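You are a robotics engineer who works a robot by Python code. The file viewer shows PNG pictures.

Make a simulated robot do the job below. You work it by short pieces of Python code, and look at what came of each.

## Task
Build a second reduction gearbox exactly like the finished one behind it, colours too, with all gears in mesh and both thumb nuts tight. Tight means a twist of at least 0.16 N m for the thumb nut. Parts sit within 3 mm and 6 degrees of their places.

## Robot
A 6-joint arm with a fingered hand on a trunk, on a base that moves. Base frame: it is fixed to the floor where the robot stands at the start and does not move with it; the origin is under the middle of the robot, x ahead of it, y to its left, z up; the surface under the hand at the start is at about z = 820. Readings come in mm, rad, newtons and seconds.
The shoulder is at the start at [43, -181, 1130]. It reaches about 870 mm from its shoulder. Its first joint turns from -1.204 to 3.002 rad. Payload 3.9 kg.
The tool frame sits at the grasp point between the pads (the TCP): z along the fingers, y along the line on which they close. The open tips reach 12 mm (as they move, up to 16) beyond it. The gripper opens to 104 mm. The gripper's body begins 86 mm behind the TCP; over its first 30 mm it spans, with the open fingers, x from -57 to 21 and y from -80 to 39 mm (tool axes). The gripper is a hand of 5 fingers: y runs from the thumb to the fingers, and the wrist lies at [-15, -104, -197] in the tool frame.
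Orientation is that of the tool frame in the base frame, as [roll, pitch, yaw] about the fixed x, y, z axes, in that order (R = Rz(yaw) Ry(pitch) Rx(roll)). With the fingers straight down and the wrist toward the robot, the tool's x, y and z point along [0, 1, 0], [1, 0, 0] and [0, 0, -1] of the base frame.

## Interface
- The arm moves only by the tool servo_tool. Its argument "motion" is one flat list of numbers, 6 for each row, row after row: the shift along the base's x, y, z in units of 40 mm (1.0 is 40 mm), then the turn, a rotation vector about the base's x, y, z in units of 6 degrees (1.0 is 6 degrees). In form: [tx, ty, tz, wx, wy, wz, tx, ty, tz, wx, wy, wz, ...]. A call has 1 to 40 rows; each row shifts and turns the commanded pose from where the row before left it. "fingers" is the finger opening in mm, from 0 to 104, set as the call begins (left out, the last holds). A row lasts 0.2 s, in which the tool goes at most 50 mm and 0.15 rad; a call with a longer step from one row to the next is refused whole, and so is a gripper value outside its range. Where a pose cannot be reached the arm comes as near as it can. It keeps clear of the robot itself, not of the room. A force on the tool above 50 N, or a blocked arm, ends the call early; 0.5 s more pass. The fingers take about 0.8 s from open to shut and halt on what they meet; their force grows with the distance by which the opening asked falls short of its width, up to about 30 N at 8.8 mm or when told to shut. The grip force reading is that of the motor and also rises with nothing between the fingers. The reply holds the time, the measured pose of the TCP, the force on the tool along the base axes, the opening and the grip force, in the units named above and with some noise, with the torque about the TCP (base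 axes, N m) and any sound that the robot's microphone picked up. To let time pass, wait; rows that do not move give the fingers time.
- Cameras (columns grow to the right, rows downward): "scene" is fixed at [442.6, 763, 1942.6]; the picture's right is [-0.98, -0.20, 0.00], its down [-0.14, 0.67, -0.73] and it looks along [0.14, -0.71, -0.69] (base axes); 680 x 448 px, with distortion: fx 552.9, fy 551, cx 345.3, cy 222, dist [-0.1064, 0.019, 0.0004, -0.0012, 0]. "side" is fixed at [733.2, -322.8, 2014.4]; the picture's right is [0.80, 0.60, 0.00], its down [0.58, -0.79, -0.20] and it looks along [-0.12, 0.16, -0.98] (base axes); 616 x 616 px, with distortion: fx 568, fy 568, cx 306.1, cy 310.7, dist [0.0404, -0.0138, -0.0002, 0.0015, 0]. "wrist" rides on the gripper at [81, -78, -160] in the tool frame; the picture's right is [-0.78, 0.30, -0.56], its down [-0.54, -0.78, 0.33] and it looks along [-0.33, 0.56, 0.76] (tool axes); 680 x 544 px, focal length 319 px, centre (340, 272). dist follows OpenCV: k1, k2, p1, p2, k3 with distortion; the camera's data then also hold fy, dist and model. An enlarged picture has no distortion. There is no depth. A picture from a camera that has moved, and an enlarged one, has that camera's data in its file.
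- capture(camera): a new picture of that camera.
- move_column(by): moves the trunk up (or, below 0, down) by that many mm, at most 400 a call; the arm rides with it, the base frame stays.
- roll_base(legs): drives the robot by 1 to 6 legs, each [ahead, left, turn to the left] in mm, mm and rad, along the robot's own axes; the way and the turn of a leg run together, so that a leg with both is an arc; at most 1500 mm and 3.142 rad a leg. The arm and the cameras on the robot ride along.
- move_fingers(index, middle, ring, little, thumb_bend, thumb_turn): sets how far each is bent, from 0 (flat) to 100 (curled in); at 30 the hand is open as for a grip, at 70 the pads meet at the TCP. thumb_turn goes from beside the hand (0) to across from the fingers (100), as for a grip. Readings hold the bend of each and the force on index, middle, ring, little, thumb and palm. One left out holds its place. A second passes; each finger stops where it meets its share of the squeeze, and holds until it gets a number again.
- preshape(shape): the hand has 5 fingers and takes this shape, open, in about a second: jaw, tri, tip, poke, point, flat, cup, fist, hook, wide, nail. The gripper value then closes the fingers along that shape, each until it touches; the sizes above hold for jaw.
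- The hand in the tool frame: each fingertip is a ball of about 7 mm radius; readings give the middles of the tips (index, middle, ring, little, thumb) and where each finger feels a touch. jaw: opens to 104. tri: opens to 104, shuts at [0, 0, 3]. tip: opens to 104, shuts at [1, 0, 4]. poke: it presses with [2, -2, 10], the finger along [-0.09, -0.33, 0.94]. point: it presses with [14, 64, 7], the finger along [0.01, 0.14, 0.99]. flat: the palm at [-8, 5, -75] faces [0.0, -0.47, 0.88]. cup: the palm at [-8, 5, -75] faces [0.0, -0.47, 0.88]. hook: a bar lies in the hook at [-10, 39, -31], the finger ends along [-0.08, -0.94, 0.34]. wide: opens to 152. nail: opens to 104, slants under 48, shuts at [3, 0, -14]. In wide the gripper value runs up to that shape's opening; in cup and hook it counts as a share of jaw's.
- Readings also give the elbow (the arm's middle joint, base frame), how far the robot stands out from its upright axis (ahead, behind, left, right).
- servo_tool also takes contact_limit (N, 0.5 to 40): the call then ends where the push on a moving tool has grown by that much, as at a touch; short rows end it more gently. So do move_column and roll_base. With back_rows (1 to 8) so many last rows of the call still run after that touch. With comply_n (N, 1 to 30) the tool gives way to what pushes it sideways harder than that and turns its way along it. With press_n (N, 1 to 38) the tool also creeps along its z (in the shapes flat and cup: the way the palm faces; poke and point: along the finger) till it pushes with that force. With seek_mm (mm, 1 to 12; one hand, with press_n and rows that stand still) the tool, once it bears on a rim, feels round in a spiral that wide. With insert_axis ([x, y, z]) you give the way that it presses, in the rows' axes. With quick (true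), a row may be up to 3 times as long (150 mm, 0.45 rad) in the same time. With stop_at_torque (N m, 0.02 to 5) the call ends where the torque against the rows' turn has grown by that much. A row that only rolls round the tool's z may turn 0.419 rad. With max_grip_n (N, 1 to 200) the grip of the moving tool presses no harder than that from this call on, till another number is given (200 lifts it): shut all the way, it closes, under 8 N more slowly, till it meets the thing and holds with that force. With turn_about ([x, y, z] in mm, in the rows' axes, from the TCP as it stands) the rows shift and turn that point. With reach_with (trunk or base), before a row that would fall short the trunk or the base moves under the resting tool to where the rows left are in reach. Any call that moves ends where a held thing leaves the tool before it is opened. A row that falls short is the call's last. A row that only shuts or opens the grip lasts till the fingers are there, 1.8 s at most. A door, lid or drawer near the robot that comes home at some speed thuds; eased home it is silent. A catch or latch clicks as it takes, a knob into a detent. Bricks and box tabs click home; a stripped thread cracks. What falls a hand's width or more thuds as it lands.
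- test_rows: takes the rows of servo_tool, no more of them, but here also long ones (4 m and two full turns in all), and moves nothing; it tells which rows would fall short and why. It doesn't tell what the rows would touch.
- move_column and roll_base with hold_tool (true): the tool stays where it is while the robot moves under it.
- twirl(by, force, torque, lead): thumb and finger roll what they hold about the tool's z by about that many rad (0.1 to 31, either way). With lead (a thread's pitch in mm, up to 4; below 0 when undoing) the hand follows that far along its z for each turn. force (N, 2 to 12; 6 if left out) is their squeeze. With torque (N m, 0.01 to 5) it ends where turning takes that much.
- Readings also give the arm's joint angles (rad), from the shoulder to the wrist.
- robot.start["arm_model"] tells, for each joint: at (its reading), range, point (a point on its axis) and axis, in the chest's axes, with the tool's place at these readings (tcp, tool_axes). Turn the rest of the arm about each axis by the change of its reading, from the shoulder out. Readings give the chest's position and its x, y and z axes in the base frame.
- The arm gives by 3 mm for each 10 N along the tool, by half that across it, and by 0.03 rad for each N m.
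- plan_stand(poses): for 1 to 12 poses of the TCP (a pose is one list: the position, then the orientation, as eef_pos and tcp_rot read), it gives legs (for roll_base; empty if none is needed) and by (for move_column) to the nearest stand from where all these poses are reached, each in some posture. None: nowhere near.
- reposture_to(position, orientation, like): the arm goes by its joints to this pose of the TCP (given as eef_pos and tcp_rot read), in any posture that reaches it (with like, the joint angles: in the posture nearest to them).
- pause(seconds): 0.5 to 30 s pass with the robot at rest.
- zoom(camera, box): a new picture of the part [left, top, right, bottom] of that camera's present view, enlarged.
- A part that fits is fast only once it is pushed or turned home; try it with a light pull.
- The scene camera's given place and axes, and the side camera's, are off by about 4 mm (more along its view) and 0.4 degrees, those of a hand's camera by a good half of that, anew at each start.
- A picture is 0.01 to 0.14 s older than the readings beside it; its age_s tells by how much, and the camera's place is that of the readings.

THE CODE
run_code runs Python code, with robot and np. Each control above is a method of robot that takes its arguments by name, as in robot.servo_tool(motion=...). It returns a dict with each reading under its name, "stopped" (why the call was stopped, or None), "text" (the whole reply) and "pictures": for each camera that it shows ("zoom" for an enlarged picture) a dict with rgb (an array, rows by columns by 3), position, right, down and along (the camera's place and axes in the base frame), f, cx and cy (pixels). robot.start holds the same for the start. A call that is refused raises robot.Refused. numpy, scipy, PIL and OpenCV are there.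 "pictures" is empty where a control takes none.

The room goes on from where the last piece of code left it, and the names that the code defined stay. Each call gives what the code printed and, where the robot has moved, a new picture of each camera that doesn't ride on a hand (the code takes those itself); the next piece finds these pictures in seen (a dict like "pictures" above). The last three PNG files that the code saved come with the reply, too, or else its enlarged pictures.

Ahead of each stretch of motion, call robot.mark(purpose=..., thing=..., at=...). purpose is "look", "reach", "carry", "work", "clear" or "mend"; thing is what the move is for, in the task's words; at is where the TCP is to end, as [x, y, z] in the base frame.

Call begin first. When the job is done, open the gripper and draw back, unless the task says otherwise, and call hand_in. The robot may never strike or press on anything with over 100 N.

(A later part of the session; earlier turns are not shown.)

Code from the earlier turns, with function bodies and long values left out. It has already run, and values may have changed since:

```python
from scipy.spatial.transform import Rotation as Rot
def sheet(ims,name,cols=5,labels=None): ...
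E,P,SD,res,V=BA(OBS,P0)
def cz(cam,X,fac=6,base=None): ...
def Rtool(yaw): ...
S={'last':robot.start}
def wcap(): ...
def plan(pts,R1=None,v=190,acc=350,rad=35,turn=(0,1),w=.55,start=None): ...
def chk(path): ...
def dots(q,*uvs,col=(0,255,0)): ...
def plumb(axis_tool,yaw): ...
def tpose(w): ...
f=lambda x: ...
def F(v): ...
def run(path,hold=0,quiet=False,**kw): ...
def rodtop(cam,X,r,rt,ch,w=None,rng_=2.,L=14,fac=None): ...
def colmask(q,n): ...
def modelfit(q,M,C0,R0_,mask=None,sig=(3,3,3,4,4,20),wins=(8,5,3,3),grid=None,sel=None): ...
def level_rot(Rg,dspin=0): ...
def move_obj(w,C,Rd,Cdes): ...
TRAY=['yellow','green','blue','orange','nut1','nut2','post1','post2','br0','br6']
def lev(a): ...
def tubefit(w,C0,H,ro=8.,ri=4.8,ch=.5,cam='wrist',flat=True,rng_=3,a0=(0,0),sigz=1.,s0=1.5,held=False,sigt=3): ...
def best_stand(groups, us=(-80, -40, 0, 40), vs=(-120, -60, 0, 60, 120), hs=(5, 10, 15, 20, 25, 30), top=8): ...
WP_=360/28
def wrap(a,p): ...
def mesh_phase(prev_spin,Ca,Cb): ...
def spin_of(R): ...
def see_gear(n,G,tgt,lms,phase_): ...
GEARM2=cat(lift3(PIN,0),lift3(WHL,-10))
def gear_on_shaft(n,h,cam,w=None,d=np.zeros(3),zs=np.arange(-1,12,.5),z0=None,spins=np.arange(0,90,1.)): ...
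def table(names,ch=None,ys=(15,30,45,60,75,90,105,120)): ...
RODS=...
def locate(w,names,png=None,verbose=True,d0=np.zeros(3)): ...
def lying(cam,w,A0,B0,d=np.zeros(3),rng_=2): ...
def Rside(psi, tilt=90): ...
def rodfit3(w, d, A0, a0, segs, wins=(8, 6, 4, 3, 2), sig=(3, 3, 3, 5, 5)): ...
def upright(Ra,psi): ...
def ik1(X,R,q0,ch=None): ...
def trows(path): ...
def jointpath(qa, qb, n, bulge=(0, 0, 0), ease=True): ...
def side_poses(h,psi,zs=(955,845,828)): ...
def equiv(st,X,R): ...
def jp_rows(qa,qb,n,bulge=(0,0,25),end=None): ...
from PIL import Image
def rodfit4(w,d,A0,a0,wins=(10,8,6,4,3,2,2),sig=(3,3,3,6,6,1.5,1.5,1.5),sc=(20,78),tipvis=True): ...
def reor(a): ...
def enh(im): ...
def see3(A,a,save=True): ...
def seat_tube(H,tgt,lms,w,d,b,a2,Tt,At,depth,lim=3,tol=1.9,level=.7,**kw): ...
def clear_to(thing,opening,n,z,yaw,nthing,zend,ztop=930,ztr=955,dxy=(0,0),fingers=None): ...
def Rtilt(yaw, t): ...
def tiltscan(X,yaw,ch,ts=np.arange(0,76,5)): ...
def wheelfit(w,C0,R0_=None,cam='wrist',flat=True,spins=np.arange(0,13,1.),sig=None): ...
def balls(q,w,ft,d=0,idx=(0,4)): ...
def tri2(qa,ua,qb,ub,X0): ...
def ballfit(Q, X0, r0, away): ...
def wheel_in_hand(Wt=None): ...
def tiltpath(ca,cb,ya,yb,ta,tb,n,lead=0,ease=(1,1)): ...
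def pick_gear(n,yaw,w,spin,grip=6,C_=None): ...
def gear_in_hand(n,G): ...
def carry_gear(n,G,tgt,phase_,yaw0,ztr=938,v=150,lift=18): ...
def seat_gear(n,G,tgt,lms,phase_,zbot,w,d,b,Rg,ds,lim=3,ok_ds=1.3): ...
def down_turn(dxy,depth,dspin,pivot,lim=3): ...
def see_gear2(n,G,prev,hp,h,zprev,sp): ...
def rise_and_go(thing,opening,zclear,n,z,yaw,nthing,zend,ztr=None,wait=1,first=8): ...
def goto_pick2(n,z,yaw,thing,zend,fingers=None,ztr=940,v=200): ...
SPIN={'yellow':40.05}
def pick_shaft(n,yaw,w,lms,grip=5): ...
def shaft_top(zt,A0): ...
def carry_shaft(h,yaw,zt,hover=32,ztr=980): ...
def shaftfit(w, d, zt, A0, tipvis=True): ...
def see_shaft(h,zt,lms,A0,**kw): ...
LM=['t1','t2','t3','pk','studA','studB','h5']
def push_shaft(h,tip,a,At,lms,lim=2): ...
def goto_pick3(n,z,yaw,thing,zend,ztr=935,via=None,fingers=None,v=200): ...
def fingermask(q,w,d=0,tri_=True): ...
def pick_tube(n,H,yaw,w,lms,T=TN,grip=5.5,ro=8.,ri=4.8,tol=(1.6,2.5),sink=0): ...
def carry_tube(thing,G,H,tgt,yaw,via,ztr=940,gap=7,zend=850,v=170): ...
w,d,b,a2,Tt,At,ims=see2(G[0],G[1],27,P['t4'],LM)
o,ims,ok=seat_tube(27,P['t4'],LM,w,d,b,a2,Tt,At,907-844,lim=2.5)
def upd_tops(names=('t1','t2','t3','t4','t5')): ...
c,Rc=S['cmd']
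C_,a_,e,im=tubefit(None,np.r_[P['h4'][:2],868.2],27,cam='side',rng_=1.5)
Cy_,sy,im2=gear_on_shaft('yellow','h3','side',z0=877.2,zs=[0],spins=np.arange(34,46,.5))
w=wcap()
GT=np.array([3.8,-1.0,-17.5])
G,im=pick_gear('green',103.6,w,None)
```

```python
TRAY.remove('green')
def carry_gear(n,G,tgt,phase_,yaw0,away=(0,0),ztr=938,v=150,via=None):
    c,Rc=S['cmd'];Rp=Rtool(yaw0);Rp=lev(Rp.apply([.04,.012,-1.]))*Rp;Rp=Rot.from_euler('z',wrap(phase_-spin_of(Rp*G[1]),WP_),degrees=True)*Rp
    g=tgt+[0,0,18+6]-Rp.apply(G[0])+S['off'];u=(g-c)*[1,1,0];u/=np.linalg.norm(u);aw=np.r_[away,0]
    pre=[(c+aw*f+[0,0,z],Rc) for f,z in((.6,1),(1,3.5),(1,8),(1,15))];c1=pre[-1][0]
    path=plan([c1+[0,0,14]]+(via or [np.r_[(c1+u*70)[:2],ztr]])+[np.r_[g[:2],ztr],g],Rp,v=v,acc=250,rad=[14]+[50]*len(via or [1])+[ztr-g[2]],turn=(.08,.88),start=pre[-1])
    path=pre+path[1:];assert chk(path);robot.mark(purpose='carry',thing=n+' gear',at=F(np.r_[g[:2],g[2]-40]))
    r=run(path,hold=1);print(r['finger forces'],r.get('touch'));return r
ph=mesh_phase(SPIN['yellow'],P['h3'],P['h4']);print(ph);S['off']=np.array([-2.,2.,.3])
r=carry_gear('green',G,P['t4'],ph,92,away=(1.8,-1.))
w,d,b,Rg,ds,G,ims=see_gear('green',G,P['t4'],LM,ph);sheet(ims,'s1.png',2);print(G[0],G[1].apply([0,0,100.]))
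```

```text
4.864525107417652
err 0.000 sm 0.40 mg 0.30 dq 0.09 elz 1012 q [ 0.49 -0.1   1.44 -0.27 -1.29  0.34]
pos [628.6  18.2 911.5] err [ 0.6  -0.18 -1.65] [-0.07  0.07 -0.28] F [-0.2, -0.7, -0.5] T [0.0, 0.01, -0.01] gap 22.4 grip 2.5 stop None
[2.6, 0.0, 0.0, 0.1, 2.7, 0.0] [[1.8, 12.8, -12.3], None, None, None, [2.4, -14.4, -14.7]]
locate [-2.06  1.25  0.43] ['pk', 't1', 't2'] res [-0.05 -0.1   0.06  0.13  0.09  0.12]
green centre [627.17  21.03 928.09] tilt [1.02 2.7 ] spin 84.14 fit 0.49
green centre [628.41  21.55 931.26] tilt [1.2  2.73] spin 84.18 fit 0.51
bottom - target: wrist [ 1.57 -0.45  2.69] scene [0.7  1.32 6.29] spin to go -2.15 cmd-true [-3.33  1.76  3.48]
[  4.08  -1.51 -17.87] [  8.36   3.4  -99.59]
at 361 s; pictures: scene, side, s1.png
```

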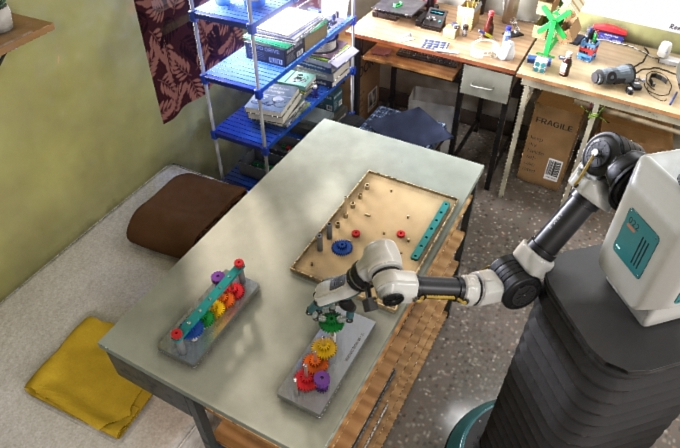

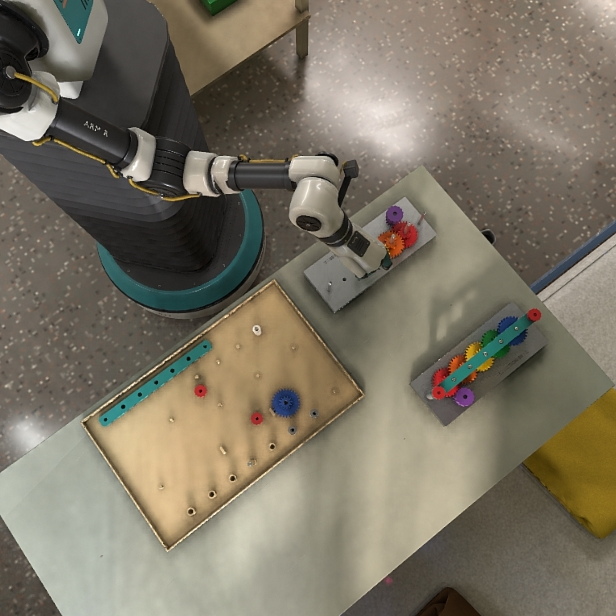

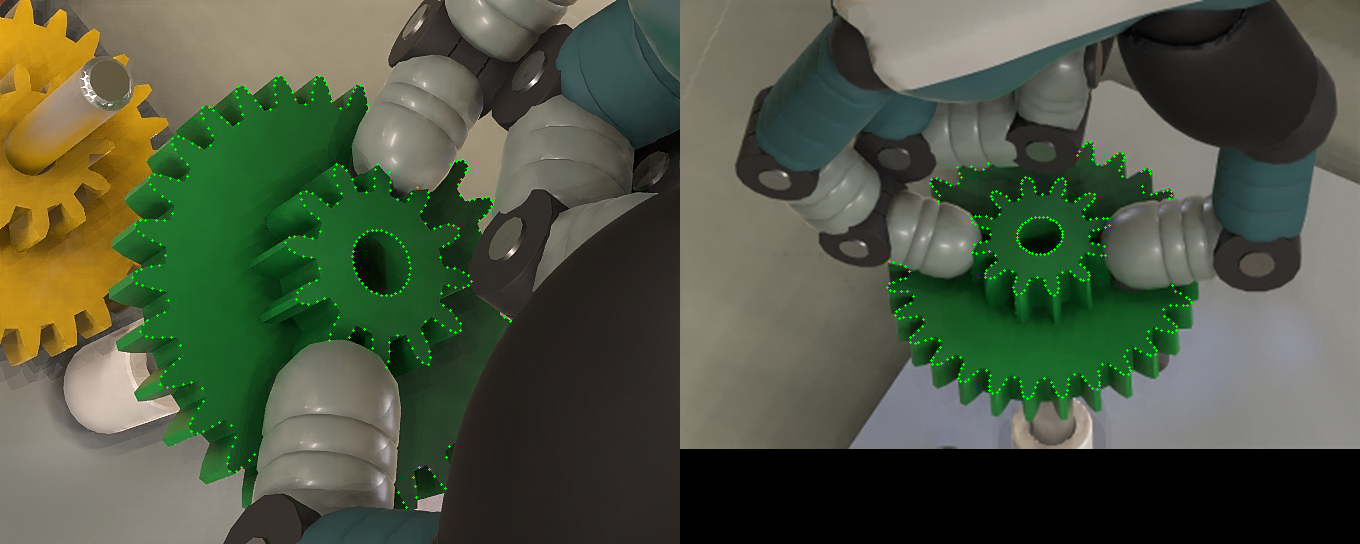

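```python
def onto_shaft(n,G,tgt,lms,ph,w,d,b,Rg,ds,zstop):
    g,Rn=move_obj(w,b,level_rot(Rg,ds*.7),tgt+d+[0,0,2.8]);path=plan([g],Rn,v=35,acc=120);assert chk(path);run(path,hold=1)
    w,d,b,Rg,ds,G,ims=see_gear(n,G,tgt,lms,ph);e=b-d-tgt
    if np.hypot(*e[:2])>2.0:return (w,d,b,Rg,ds),G,ims,False
    r=down_turn(-e[:2]*.7,(b-d)[2]-zstop,ds*.7,G[0]);print(r['finger forces'],r.get('touch'));return (w,d,b,Rg,ds),G,ims,r['stopped'] is None
o,G,ims,ok=onto_shaft('green',G,P['t4'],LM,ph,w,d,b,Rg,ds,880.5);print(ok)
if ok:G,ds,zb,so,ims=see_gear2('green',G,'yellow','h3','h4',877.2,SPIN['yellow'])
sheet(ims,'s1.png',2)
```

```text
err 0.000 sm 0.46 mg 0.31 dq 0.03 elz 1015 q [ 0.46 -0.09  1.48 -0.25 -1.27  0.38]
pos [627.6  17.9 911.6] err [ 1.23 -0.88 -1.6 ] [-0.09 -0.   -0.29] F [-0.3, 0.1, -0.7] T [-0.01, -0.03, 0.0] gap 22.4 grip 3.3 stop None
locate [-2.97  1.1  -0.15] ['pk', 't1', 't2', 'studB'] res [-0.03 -0.11 -0.01  0.14  0.04  0.2   0.07 -0.04]
green centre [624.33  19.69 928.97] tilt [-0.03  0.05] spin 82.57 fit 0.48
green centre [626.62  20.76 931.82] tilt [0.07 0.15] spin 82.59 fit 0.5
bottom - target: wrist [-0.02 -0.81  4.12] scene [-0.73  1.33  6.82] spin to go -0.58 cmd-true [-3.32  2.56  2.19]
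pos [625.4  18.  880.3] err [-0.97 -1.32 -2.28] [-0.21  0.05 -0.46] F [0.5, -0.6, 0.7] T [-0.01, -0.02, -0.02] gap 22.4 grip 3.0 stop None
[3.1, 0.1, 0.0, 0.1, 2.5, 0.0] [[2.0, 13.4, -12.2], None, None, None, [2.6, -13.8, -13.5]]
True
green centre [621.53  22.28 896.56] tilt [-1.61 -0.3 ] spin 78.51 fit 2.14
green centre [624.47  23.12 901.53] tilt [-1.53 -1.29] spin 83.3 fit 0.93
yellow scene offset [-0.3   0.13 -0.17] tilt [-0.41  0.5 ] spin 40.18 fit 0.47
bottom z 878.5594142788375 spin to go 1.0304609142398196
at 364 s; pictures: scene, side, s1.png
```

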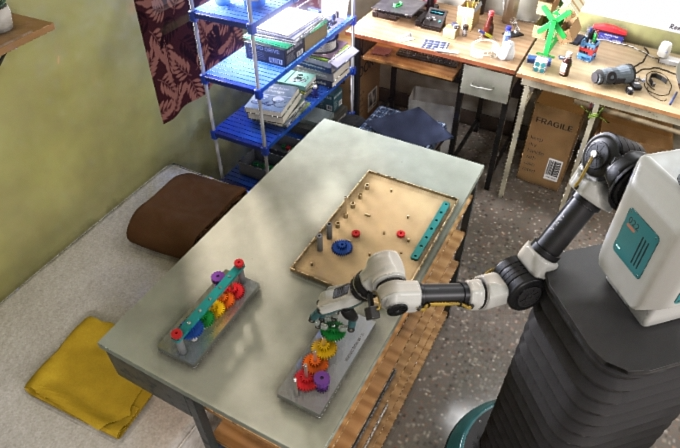

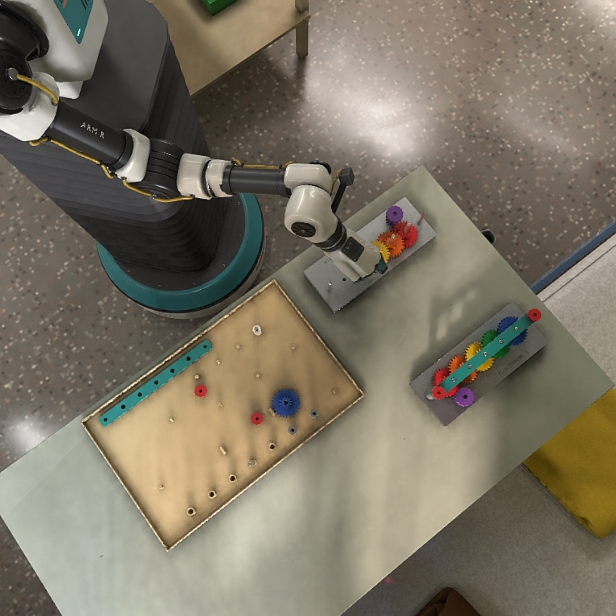

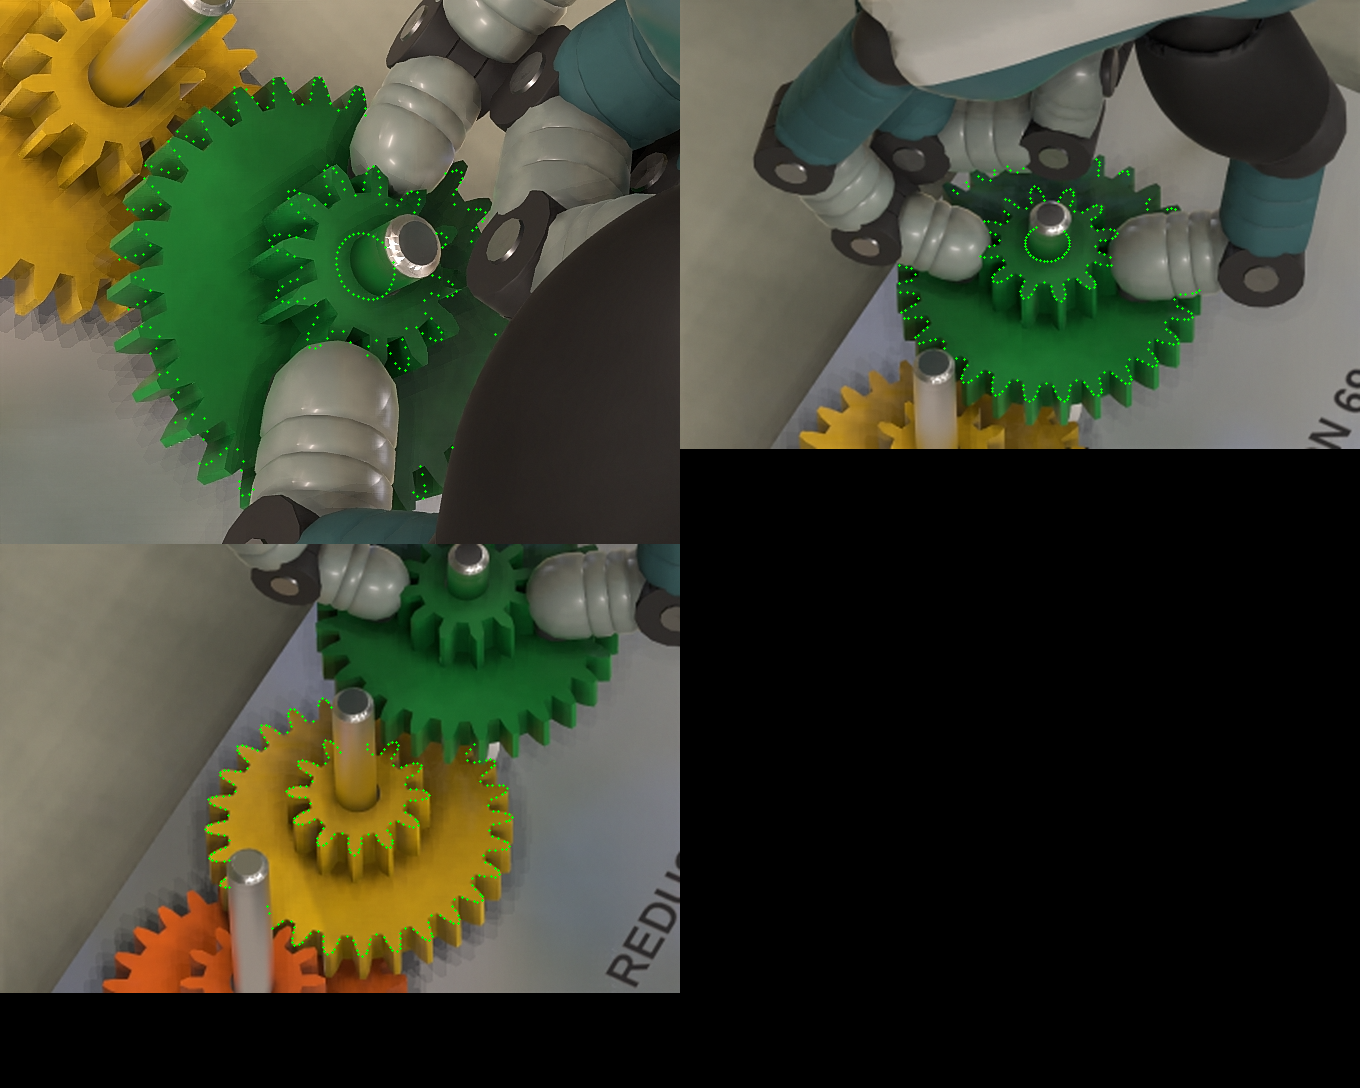

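```python
def gearfit2(n,cam,w,C0,R0_):
    q=cz(cam,C0-[0,0,8],4.4 if cam=='wrist' else 12,w)
    C,R,e,uv=modelfit(q,GEARM2,C0,R0_,colmask(q,n),sig=(2,2,1,3,3,200),grid=[[i,j,0,0,0,s] for s in np.arange(-5,5.1,1) for i in(-2,-1,0,1,2) for j in(-2,-1,0,1,2)],wins=(5,3,3))
    a=R.apply([0,0,1.]);print(n,cam,C,'tilt',np.degrees(a[:2]),'spin',round(spin_of(R)%90,2),'fit',round(e,2));return C,R,dots(q,uv)
def see_gear2(n,G,prev,hp,h,zprev,sp):
    w=wcap();d=locate(w,LM,verbose=False);pt,Rt=tpose(w);C_,Rg,im=gearfit2(n,'wrist',w,pt+Rt.apply(G[0]),Rt*G[1]);G=(Rt.inv().apply(C_-pt),Rt.inv()*Rg)
    C2,Rg2,im2=gearfit2(n,'scene',None,C_-d,Rg)
    Co,so,im3=gear_on_shaft(prev,hp,'scene',z0=zprev,zs=[0],spins=sp+np.arange(-8,8,.5));ph_=mesh_phase(so,P[hp],P[h]);ds=wrap(ph_-(spin_of(Rg)+spin_of(Rg2))/2,WP_)
    e=(C_-d-P[h])[:2];print('bottom z',(C_-d)[2]-18,'off axis',e,(C2-P[h])[:2],'spin to go',ds);return G,ds,(C_-d)[2]-18,so,e,[im,im2,im3]
w_,d_,b_,Rg_,ds_=o;pt,Rt=tpose(w_);G=(np.array([4.1,-1.5,-17.9]),Rt.inv()*Rg_)
G,ds,zb,so,e,ims=see_gear2('green',G,'yellow','h3','h4',877.2,SPIN['yellow']);sheet(ims,'s1.png',2)
```

```text
green wrist [622.15  21.25 897.94] tilt [-0.55  0.6 ] spin 81.93 fit 0.5
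green scene [624.51  22.07 900.21] tilt [-0.29  0.48] spin 82.16 fit 0.53
yellow scene offset [-0.28  0.11 -0.2 ] tilt [-0.4   0.49] spin 40.2 fit 0.48
bottom z 879.1123135038417 off axis [-2.61  0.8 ] [-2.92  2.63] spin to go -0.11462296962954177
at 364 s; pictures: s1.png
```

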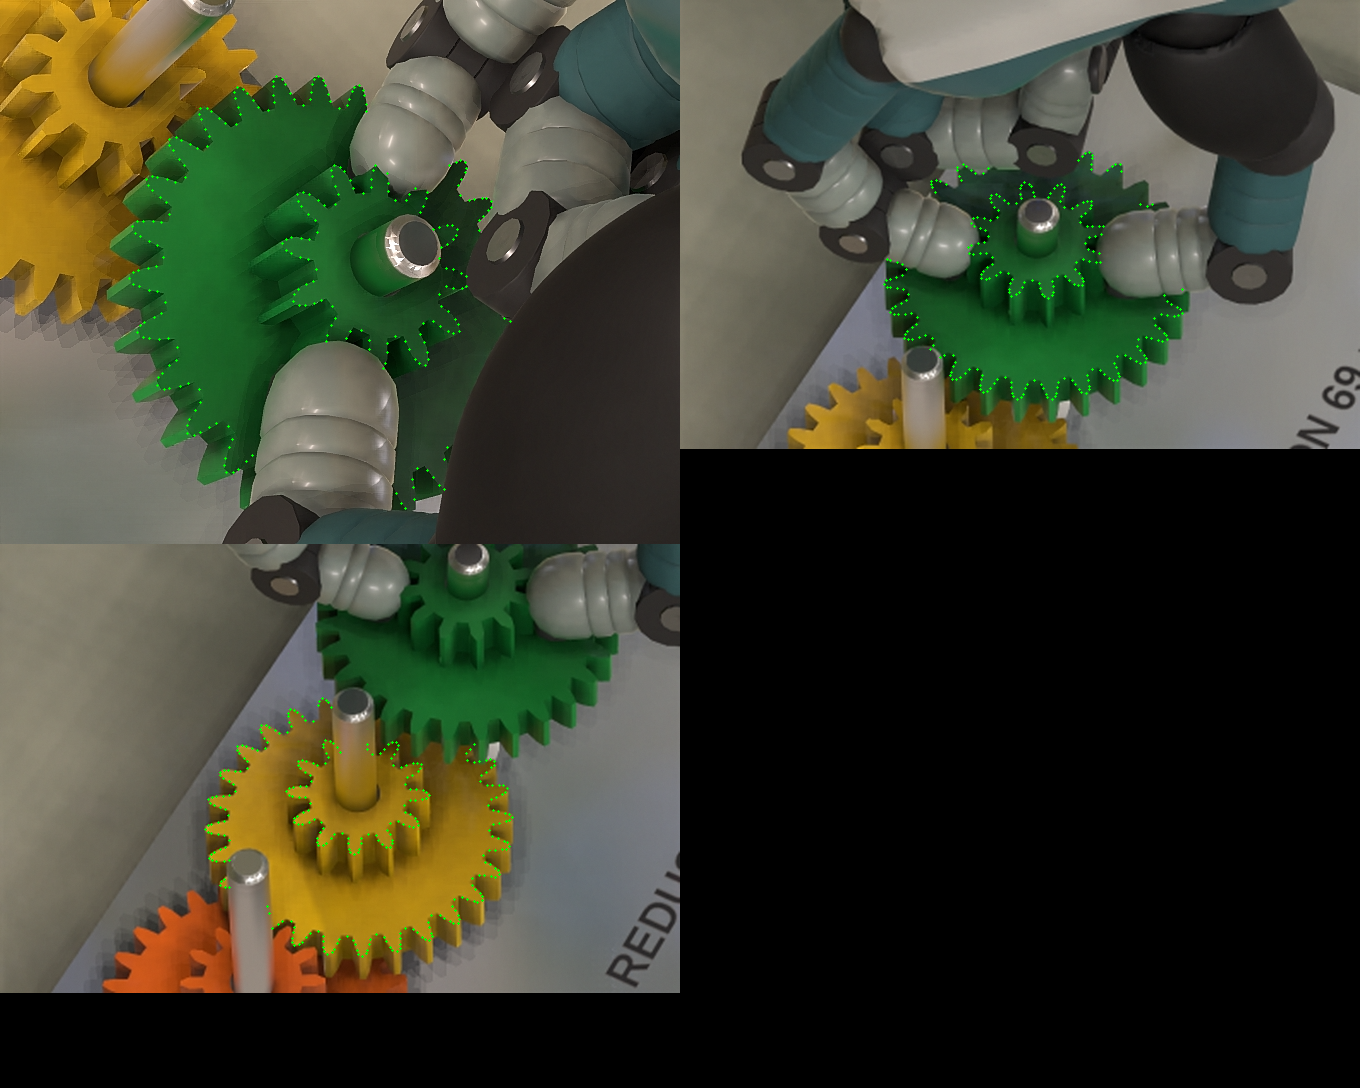

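```python
def final_down(n,G,prev,hp,h,zprev,so,e,zb,ds,seat):
    c,Rc=S['cmd'];pv=Rc.apply(G[0]);Rd=Rot.from_euler('z',ds*.8,degrees=True);D=zb-seat+2.5;sh=np.r_[-e*.85,0]+pv-Rd.apply(pv)
    zs=[0,.5,2]+list(np.arange(4.5,D-2,2.5))+[D-1,D];path=[(c+sh*min(1,.6+.4*k)-[0,0,z],Rd*Rc) for k,z in enumerate(zs)]
    r=run(path,contact_limit=3);print(r['finger forces'],r.get('touch'))
    return see_gear2(n,G,prev,hp,h,zprev,so)
G,ds,zb,so,e,ims=final_down('green',G,'yellow','h3','h4',877.2,so,e,zb,ds,868.2);sheet(ims,'s1.png',2)
```

```text
pos [627.7  18.7 867.8] err [-0.88  0.06 -1.36] [-0.21  0.05 -0.37] F [0.8, 0.1, -0.2] T [0.0, -0.03, 0.01] gap 23.2 grip 3.0 stop None
[2.8, 0.1, 0.0, 0.0, 2.6, 0.0] [[3.0, 12.0, -11.6], None, None, None, [2.7, -15.2, -15.8]]
green wrist [624.97  20.27 886.55] tilt [-2.13  0.16] spin 80.53 fit 0.5
green scene [626.77  20.58 887.29] tilt [-2.1   0.26] spin 80.68 fit 0.52
yellow scene offset [-0.05  0.14 -0.23] tilt [-0.35  0.53] spin 40.68 fit 0.49
bottom z 868.0311839623558 off axis [-0.28  0.64] [-0.66  1.14] spin to go 1.1143736769231314
at 366 s; pictures: scene, side, s1.png
```

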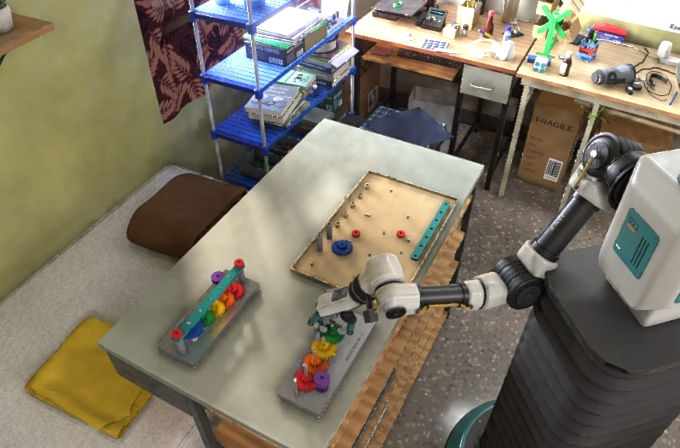

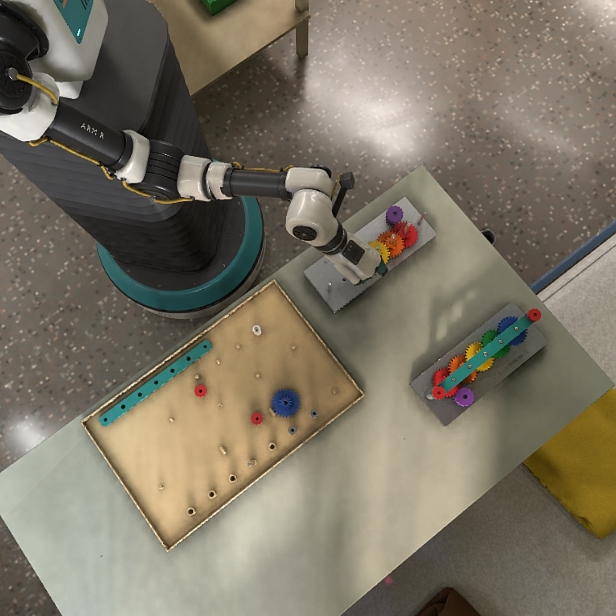

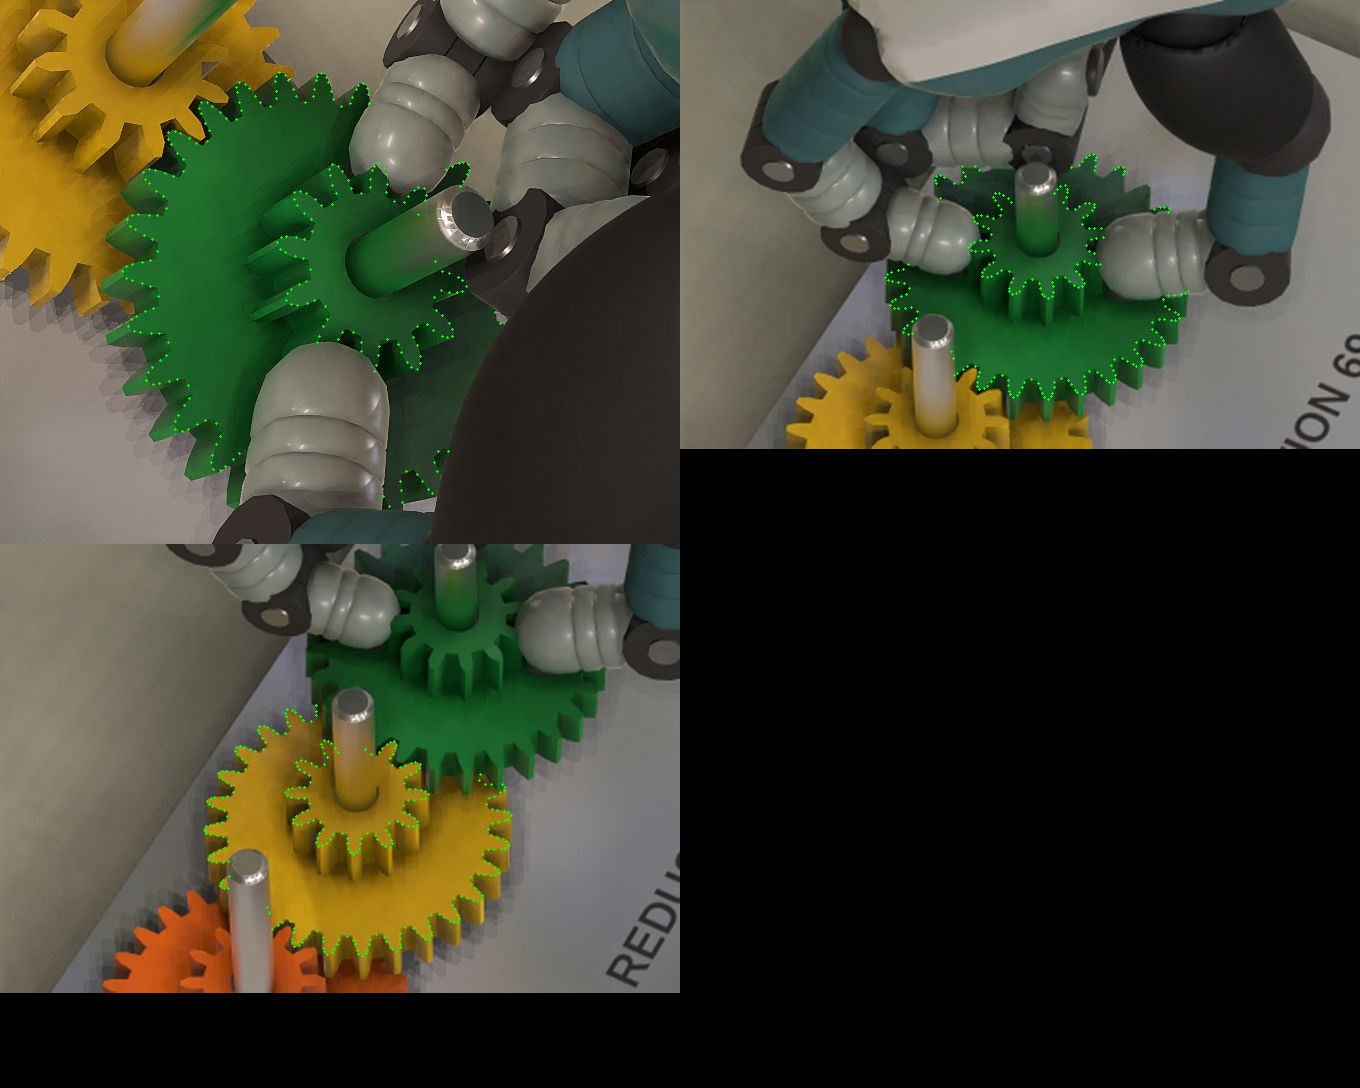

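```python
c,Rc=S['cmd'];robot.mark(purpose='clear',thing='green gear',at=F(np.r_[c[:2],918]))
r=run([(c,Rc)]+plan([np.r_[c[:2],918]],v=100),fingers=34)
SN=np.array([4.2,-2.5,-24.5]);S['offt']=np.array([1.,1.,0])
P['_s']=P['s4']-Rtool(55).apply(SN*[1,1,0])
r=goto_pick2('_s',916,55,'fifth shaft',881,fingers=20,ztr=935)
Cg,sg,im=gear_on_shaft('green','h4','side',z0=886.2,zs=[0],spins=np.arange(74,86,.5));Cg2,sg2,im2=gear_on_shaft('green','h4','scene',z0=886.2,zs=[0],spins=np.arange(74,86,.5));SPIN['green']=(sg+sg2)/2
def seat_z(Ca,Cb):
    pa=np.array([733.2,-322.8,2014.4]);pb=np.array([442.6,763,1942.6]);ua=Ca-pa;ub=Cb-pb;ua/=np.linalg.norm(ua);ub/=np.linalg.norm(ub)
    t=np.linalg.lstsq(np.c_[ua,-ub],Cb-Ca,rcond=None)[0];return (Ca+t[0]*ua+Cb+t[1]*ub)/2
print(seat_z(Cg,Cg2)-P['h4']);upd_tops();w=wcap();sheet([im,im2],'s1.png',2)
```

```text
pos [627.1  17.3 915.6] err [-1.48 -1.34 -2.4 ] [-0.2  -0.01 -0.26] F [-0.6, 0.2, 0.5] T [-0.01, 0.02, 0.01] gap 34.5 grip 0.0 stop None
err 0.000 sm 0.26 mg 0.32 dq 0.09 elz 1009 q [ 0.33  0.8   1.21  0.27 -1.19  0.88]
pos [ 687.9 -439.2  914.8] err [-1.11 -2.22 -1.2 ] [-0.07  0.09 -0.11] F [0.0, 0.2, -1.0] T [-0.01, 0.0, -0.04] gap 19.8 grip 0.0 stop None
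green side offset [ 0.92 -1.06  4.44] tilt [ 0.13 -0.37] spin 80.75 fit 0.45
green scene offset [-0.18  1.54  1.19] tilt [-0.12  0.22] spin 80.78 fit 0.48
[ 0.29  0.4  44.51]
t1 [-0.16  0.24] [-0.3   0.08] 0.75 0.58
t2 [-0.04  0.27] [-0.22  0.27] 0.62 0.85
t3 [0.25 0.14] [0.04 0.05] 0.92 0.79
t4 [0.28 0.07] [0.04 0.1 ] 0.69 0.63
at 372 s; pictures: scene, side, s1.png
```

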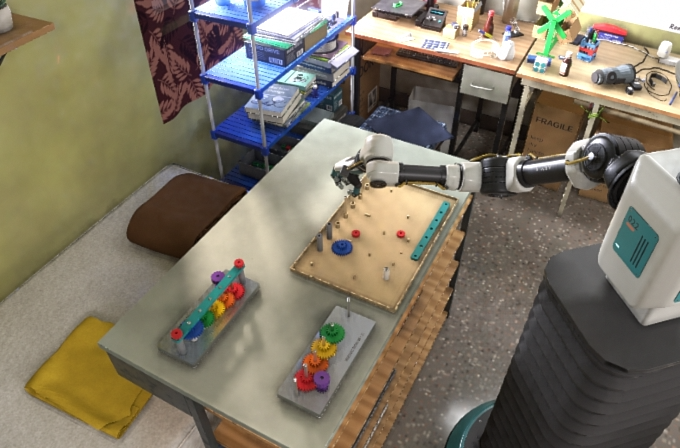

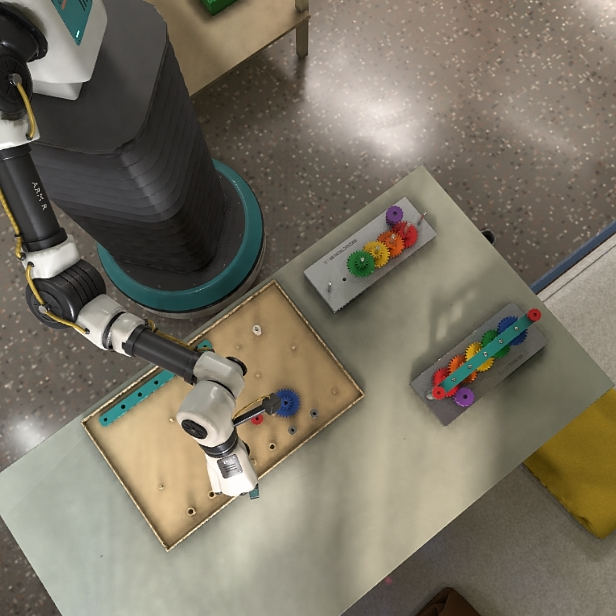

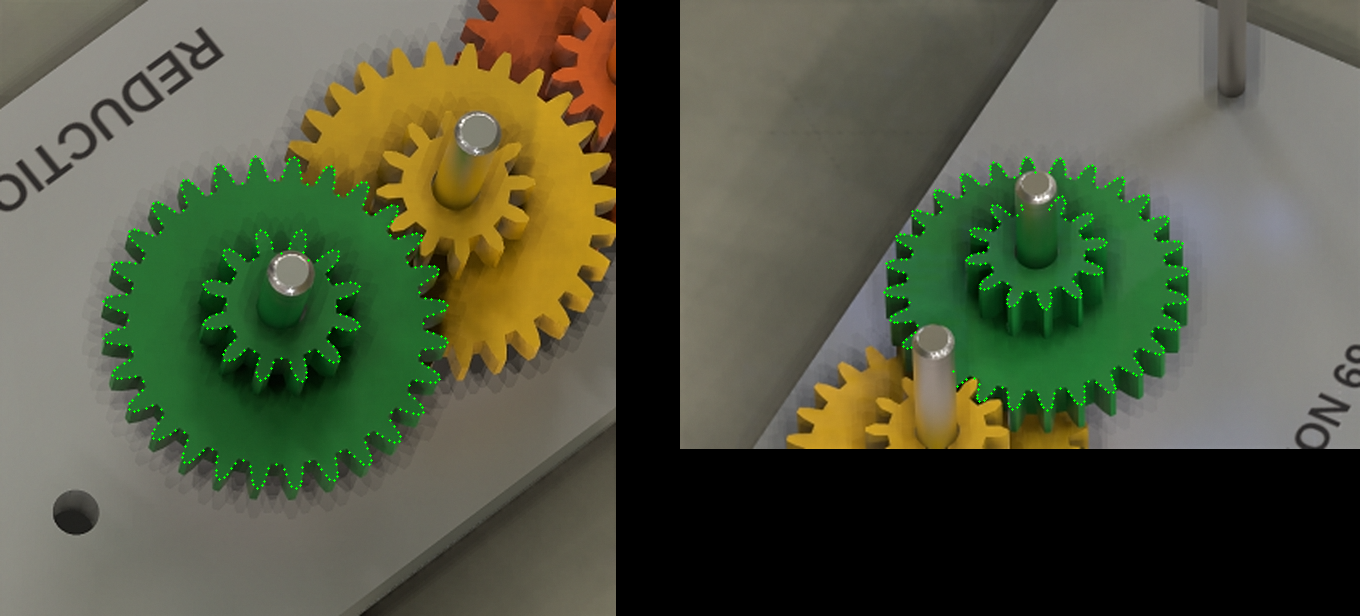

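```python
t,im=pick_shaft('s4',55,w,['s4','nut1','post2','blue'])
zt=t[2];x0,im0=shaft_top(zt,t[:2]);Image.fromarray(im0).save('s1.png')
```

```text
locate [ 1.42  0.84 -0.23] ['nut1', 'post2', 'blue', 's4'] res [ 0.   -0.   -0.04 -0.08  0.08  0.1  -0.11 -0.03]
top in tool [ 6.61 -3.37  9.15] 0.43
err 0.000 sm 0.27 mg 0.82 dq 0.03 elz 1076 q [ 0.34  0.74  1.12  0.21 -1.11  0.87]
pos [ 688.9 -434.4  881.1] err [-0.78  0.1  -1.26] [-0.07  0.09 -0.11] F [0.6, 1.1, 0.4] T [0.04, -0.03, 0.01] gap 19.8 grip 0.1 stop None
locate [0.65 1.14 0.59] ['nut1', 'post2', 'blue', 's4'] res [ 0.05 -0.01 -0.09 -0.07  0.06  0.12 -0.09 -0.05]
top in tool [  2.98  -1.91 -25.09] 0.75
pos [ 689.2 -434.5  881.4] err [-0.48 -0.   -0.96] [-0.15 -0.01 -0.11] F [0.2, -0.3, -0.09] T [0.01, -0.03, 0.0] gap 3.6 grip 4.9 stop None
[4.4, 0.1, 0.1, 0.0, 3.8, 0.0] [[1.2, 1.4, -9.2], None, None, None, [1.2, -6.0, -15.4]] [[3.8, 6.7, -13.6], [-8.1, -3.2, -56.3], [-24.9, -6.3, -63.5], [-36.0, -6.3, -68.6], [3.3, -11.8, -15.2]]
top [ 2.87 -3.58] 0.35
at 375 s; pictures: scene, side, s1.png
```

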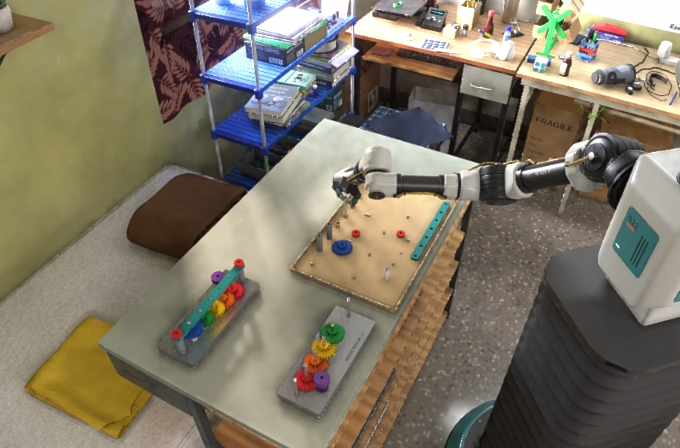

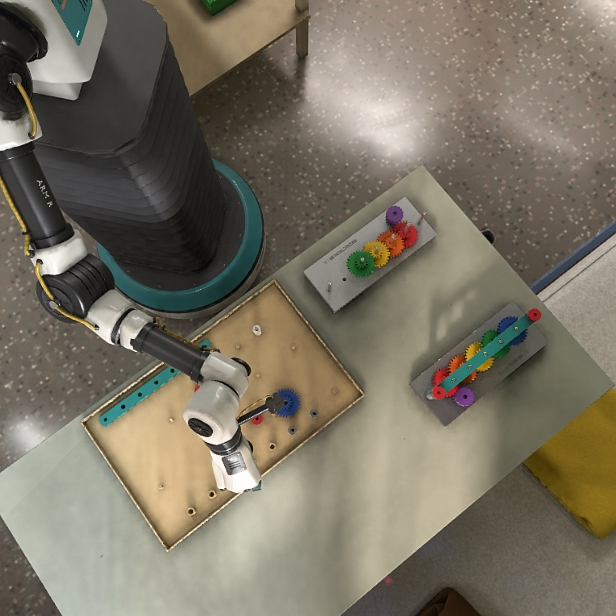

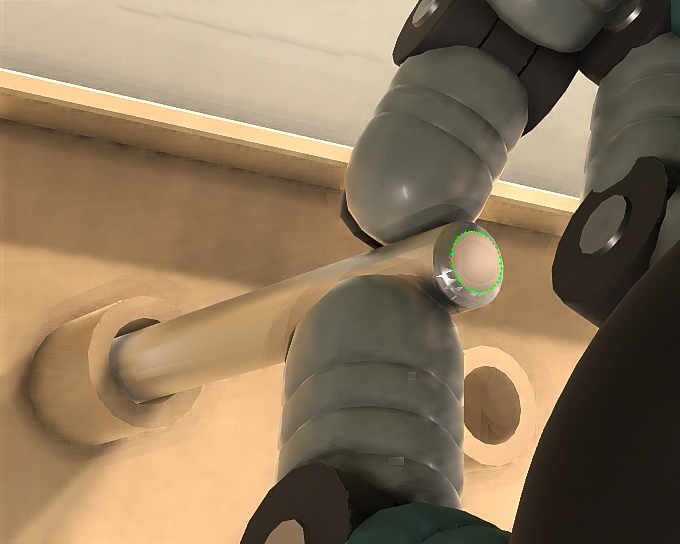

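```python
def carry_shaft(h,yaw,zt,thing,hover=42,ztr=982):
    c,Rc=S['cmd'];ax=np.array([2.,-3.5,80]);Rp=plumb(ax,yaw);g=P[h]+[0,0,hover]-Rp.apply(np.array([3.3,-3.4,zt])+ax)+S['off']
    pre=[(c+[0,0,z],Rc) for z in(1,4,10,18)]
    path=pre+plan([np.r_[c[:2],ztr],np.r_[g[:2],ztr],g],Rp,rad=[45,32],turn=(.08,.85),v=160,acc=240,start=pre[-1])[1:]
    assert chk(path);robot.mark(purpose='carry',thing=thing,at=F(np.r_[g[:2],882]));r=run(path,hold=1);print(r['finger forces'],r.get('touch'));return r
S['off']=np.array([-2.3,1.5,.3])
r=carry_shaft('h5',92,zt,'fifth shaft')
LM=['t1','t2','t3','t4','pk','studA','studB']
w,d,tip,a,At,ims=see_shaft('h5',zt,LM,x0);sheet(ims,'s1.png',2)
```

```text
err 0.000 sm 0.25 mg 0.31 dq 0.10 elz 1012 q [ 0.45 -0.09  1.58 -0.37 -1.38  0.36]
pos [617.  -23.  937.1] err [-1.62 -1.38 -1.65] [-0.06  0.01 -0.12] F [0.1, 0.3, -0.7] T [0.01, -0.01, 0.02] gap 3.0 grip 4.3 stop None
[4.3, 0.0, 0.0, 0.0, 4.1, 0.0] [[0.7, 0.7, -11.0], None, None, None, [1.2, -7.5, -13.0]]
locate [-3.45  0.75  0.15] ['pk', 't1', 't2', 't4'] res [-0.05 -0.11  0.04  0.15  0.06  0.17  0.05 -0.02]
top [  2.36  -2.79 -25.09] tip [ 7.35 -9.61 54.47] lean deg [ 3.57 -4.88] fit 0.91 0.52
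tip - hole: wrist [-3.94  0.97 40.21] joint [-3.95  0.97 40.18] lean [ 2.52 -2.01] top in tool [  2.3   -2.76 -25.05] cmd-true [-1.16  2.42  2.36]
at 380 s; pictures: scene, side, s1.png
```

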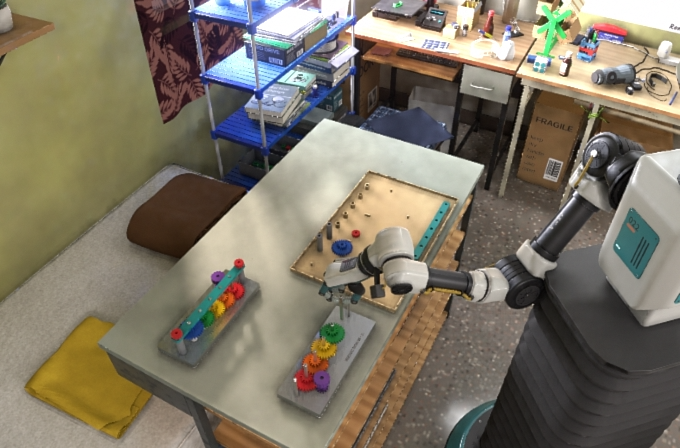

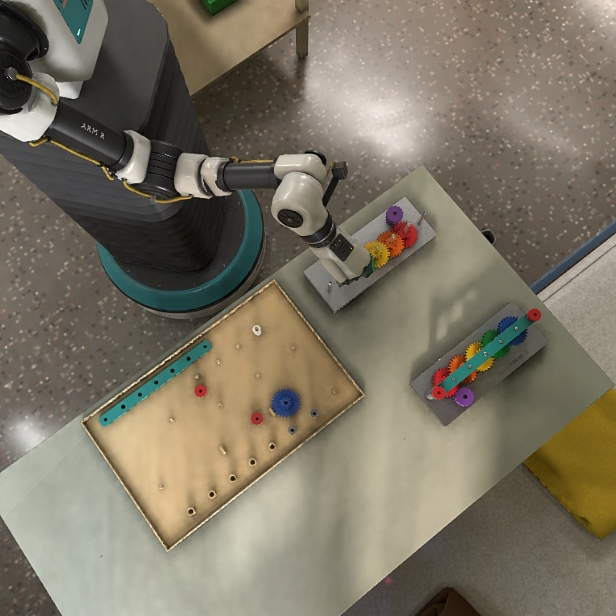

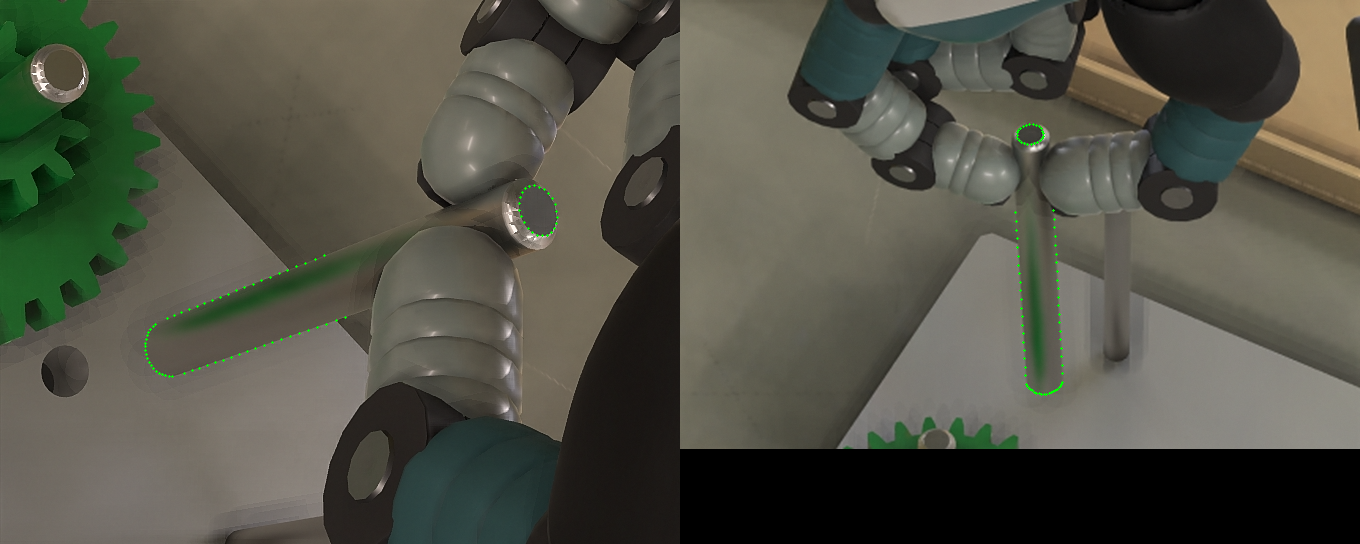

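```python
Rd=Rot.from_rotvec(lev(a).as_rotvec()*.65);g,Rn=move_obj(w,tip+d,Rd,P['h5']+d+[0,0,3.]);g[2]-=1;path=plan([g+[0,0,22],g],Rn,v=55,acc=110,rad=12,turn=(0,.5));assert chk(path)
r=run(path,hold=1);print(r['finger forces'],r.get('touch'))
w,d,tip,a,At,ims=see_shaft('h5',zt,LM,At[:2],tipvis=False);sheet(ims,'s1.png',2);e=tip-P['h5']
if np.hypot(*e[:2])<1.7 and .5<e[2]<6:
    ims=push_shaft('h5',tip,a,At,LM);sheet(ims,'s2.png',2)
```

```text
err 0.000 sm 0.45 mg 0.31 dq 0.05 elz 1005 q [ 0.4  -0.09  1.5  -0.4  -1.25  0.4 ]
pos [619.9 -22.7 900.2] err [-1.1  -1.37 -0.68] [ 0.15  0.12 -0.24] F [-0.3, 0.1, -0.3] T [0.0, 0.0, 0.03] gap 3.0 grip 4.8 stop None
[4.3, 0.1, 0.0, 0.0, 4.1, 0.0] [[1.0, 0.4, -10.9], None, None, None, [1.2, -7.5, -12.5]]
locate [-1.64  0.11  0.31] ['pk', 't1', 't2', 't4'] res [-0.02 -0.08  0.03  0.11  0.01  0.14  0.   -0.03]
top [  2.26  -2.82 -25.09] tip [ 8.09 -9.72 54.4 ] lean deg [ 4.17 -4.94] fit 0.92 0.49
tip - hole: wrist [-0.14  0.8   2.84] joint [-0.15  0.84  2.89] lean [ 0.96 -1.45] top in tool [  2.28  -2.83 -25.14] cmd-true [-1.19  2.52  1.58]
pos [619.6 -20.1 882.7] err [-0.4   0.35  0.72] [ 0.15  0.12 -0.24] F [-0.4, -0.6, 0.3] T [0.0, -0.01, -0.03] gap 3.4 grip 5.0 stop stopped in row 11: the force on the tool changed by as much as was asked; the commanded pose now lies on the row's line, as far along as the tool got
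[4.2, 0.0, 0.0, 0.0, 4.2, 0.1] [[1.5, 0.9, -11.6], None, None, None, [0.7, -6.0, -12.2]]
locate [-2.41  1.75  0.52] ['pk', 't1', 't2', 't4'] res [-0.03 -0.09 -0.    0.11  0.04  0.17  0.05 -0.03]
top if not slipped [ 0.59  1.33 65.3 ]
top [ 2.17 -2.45] 1.14
at 385 s; pictures: scene, side, s1.png, s2.png
```

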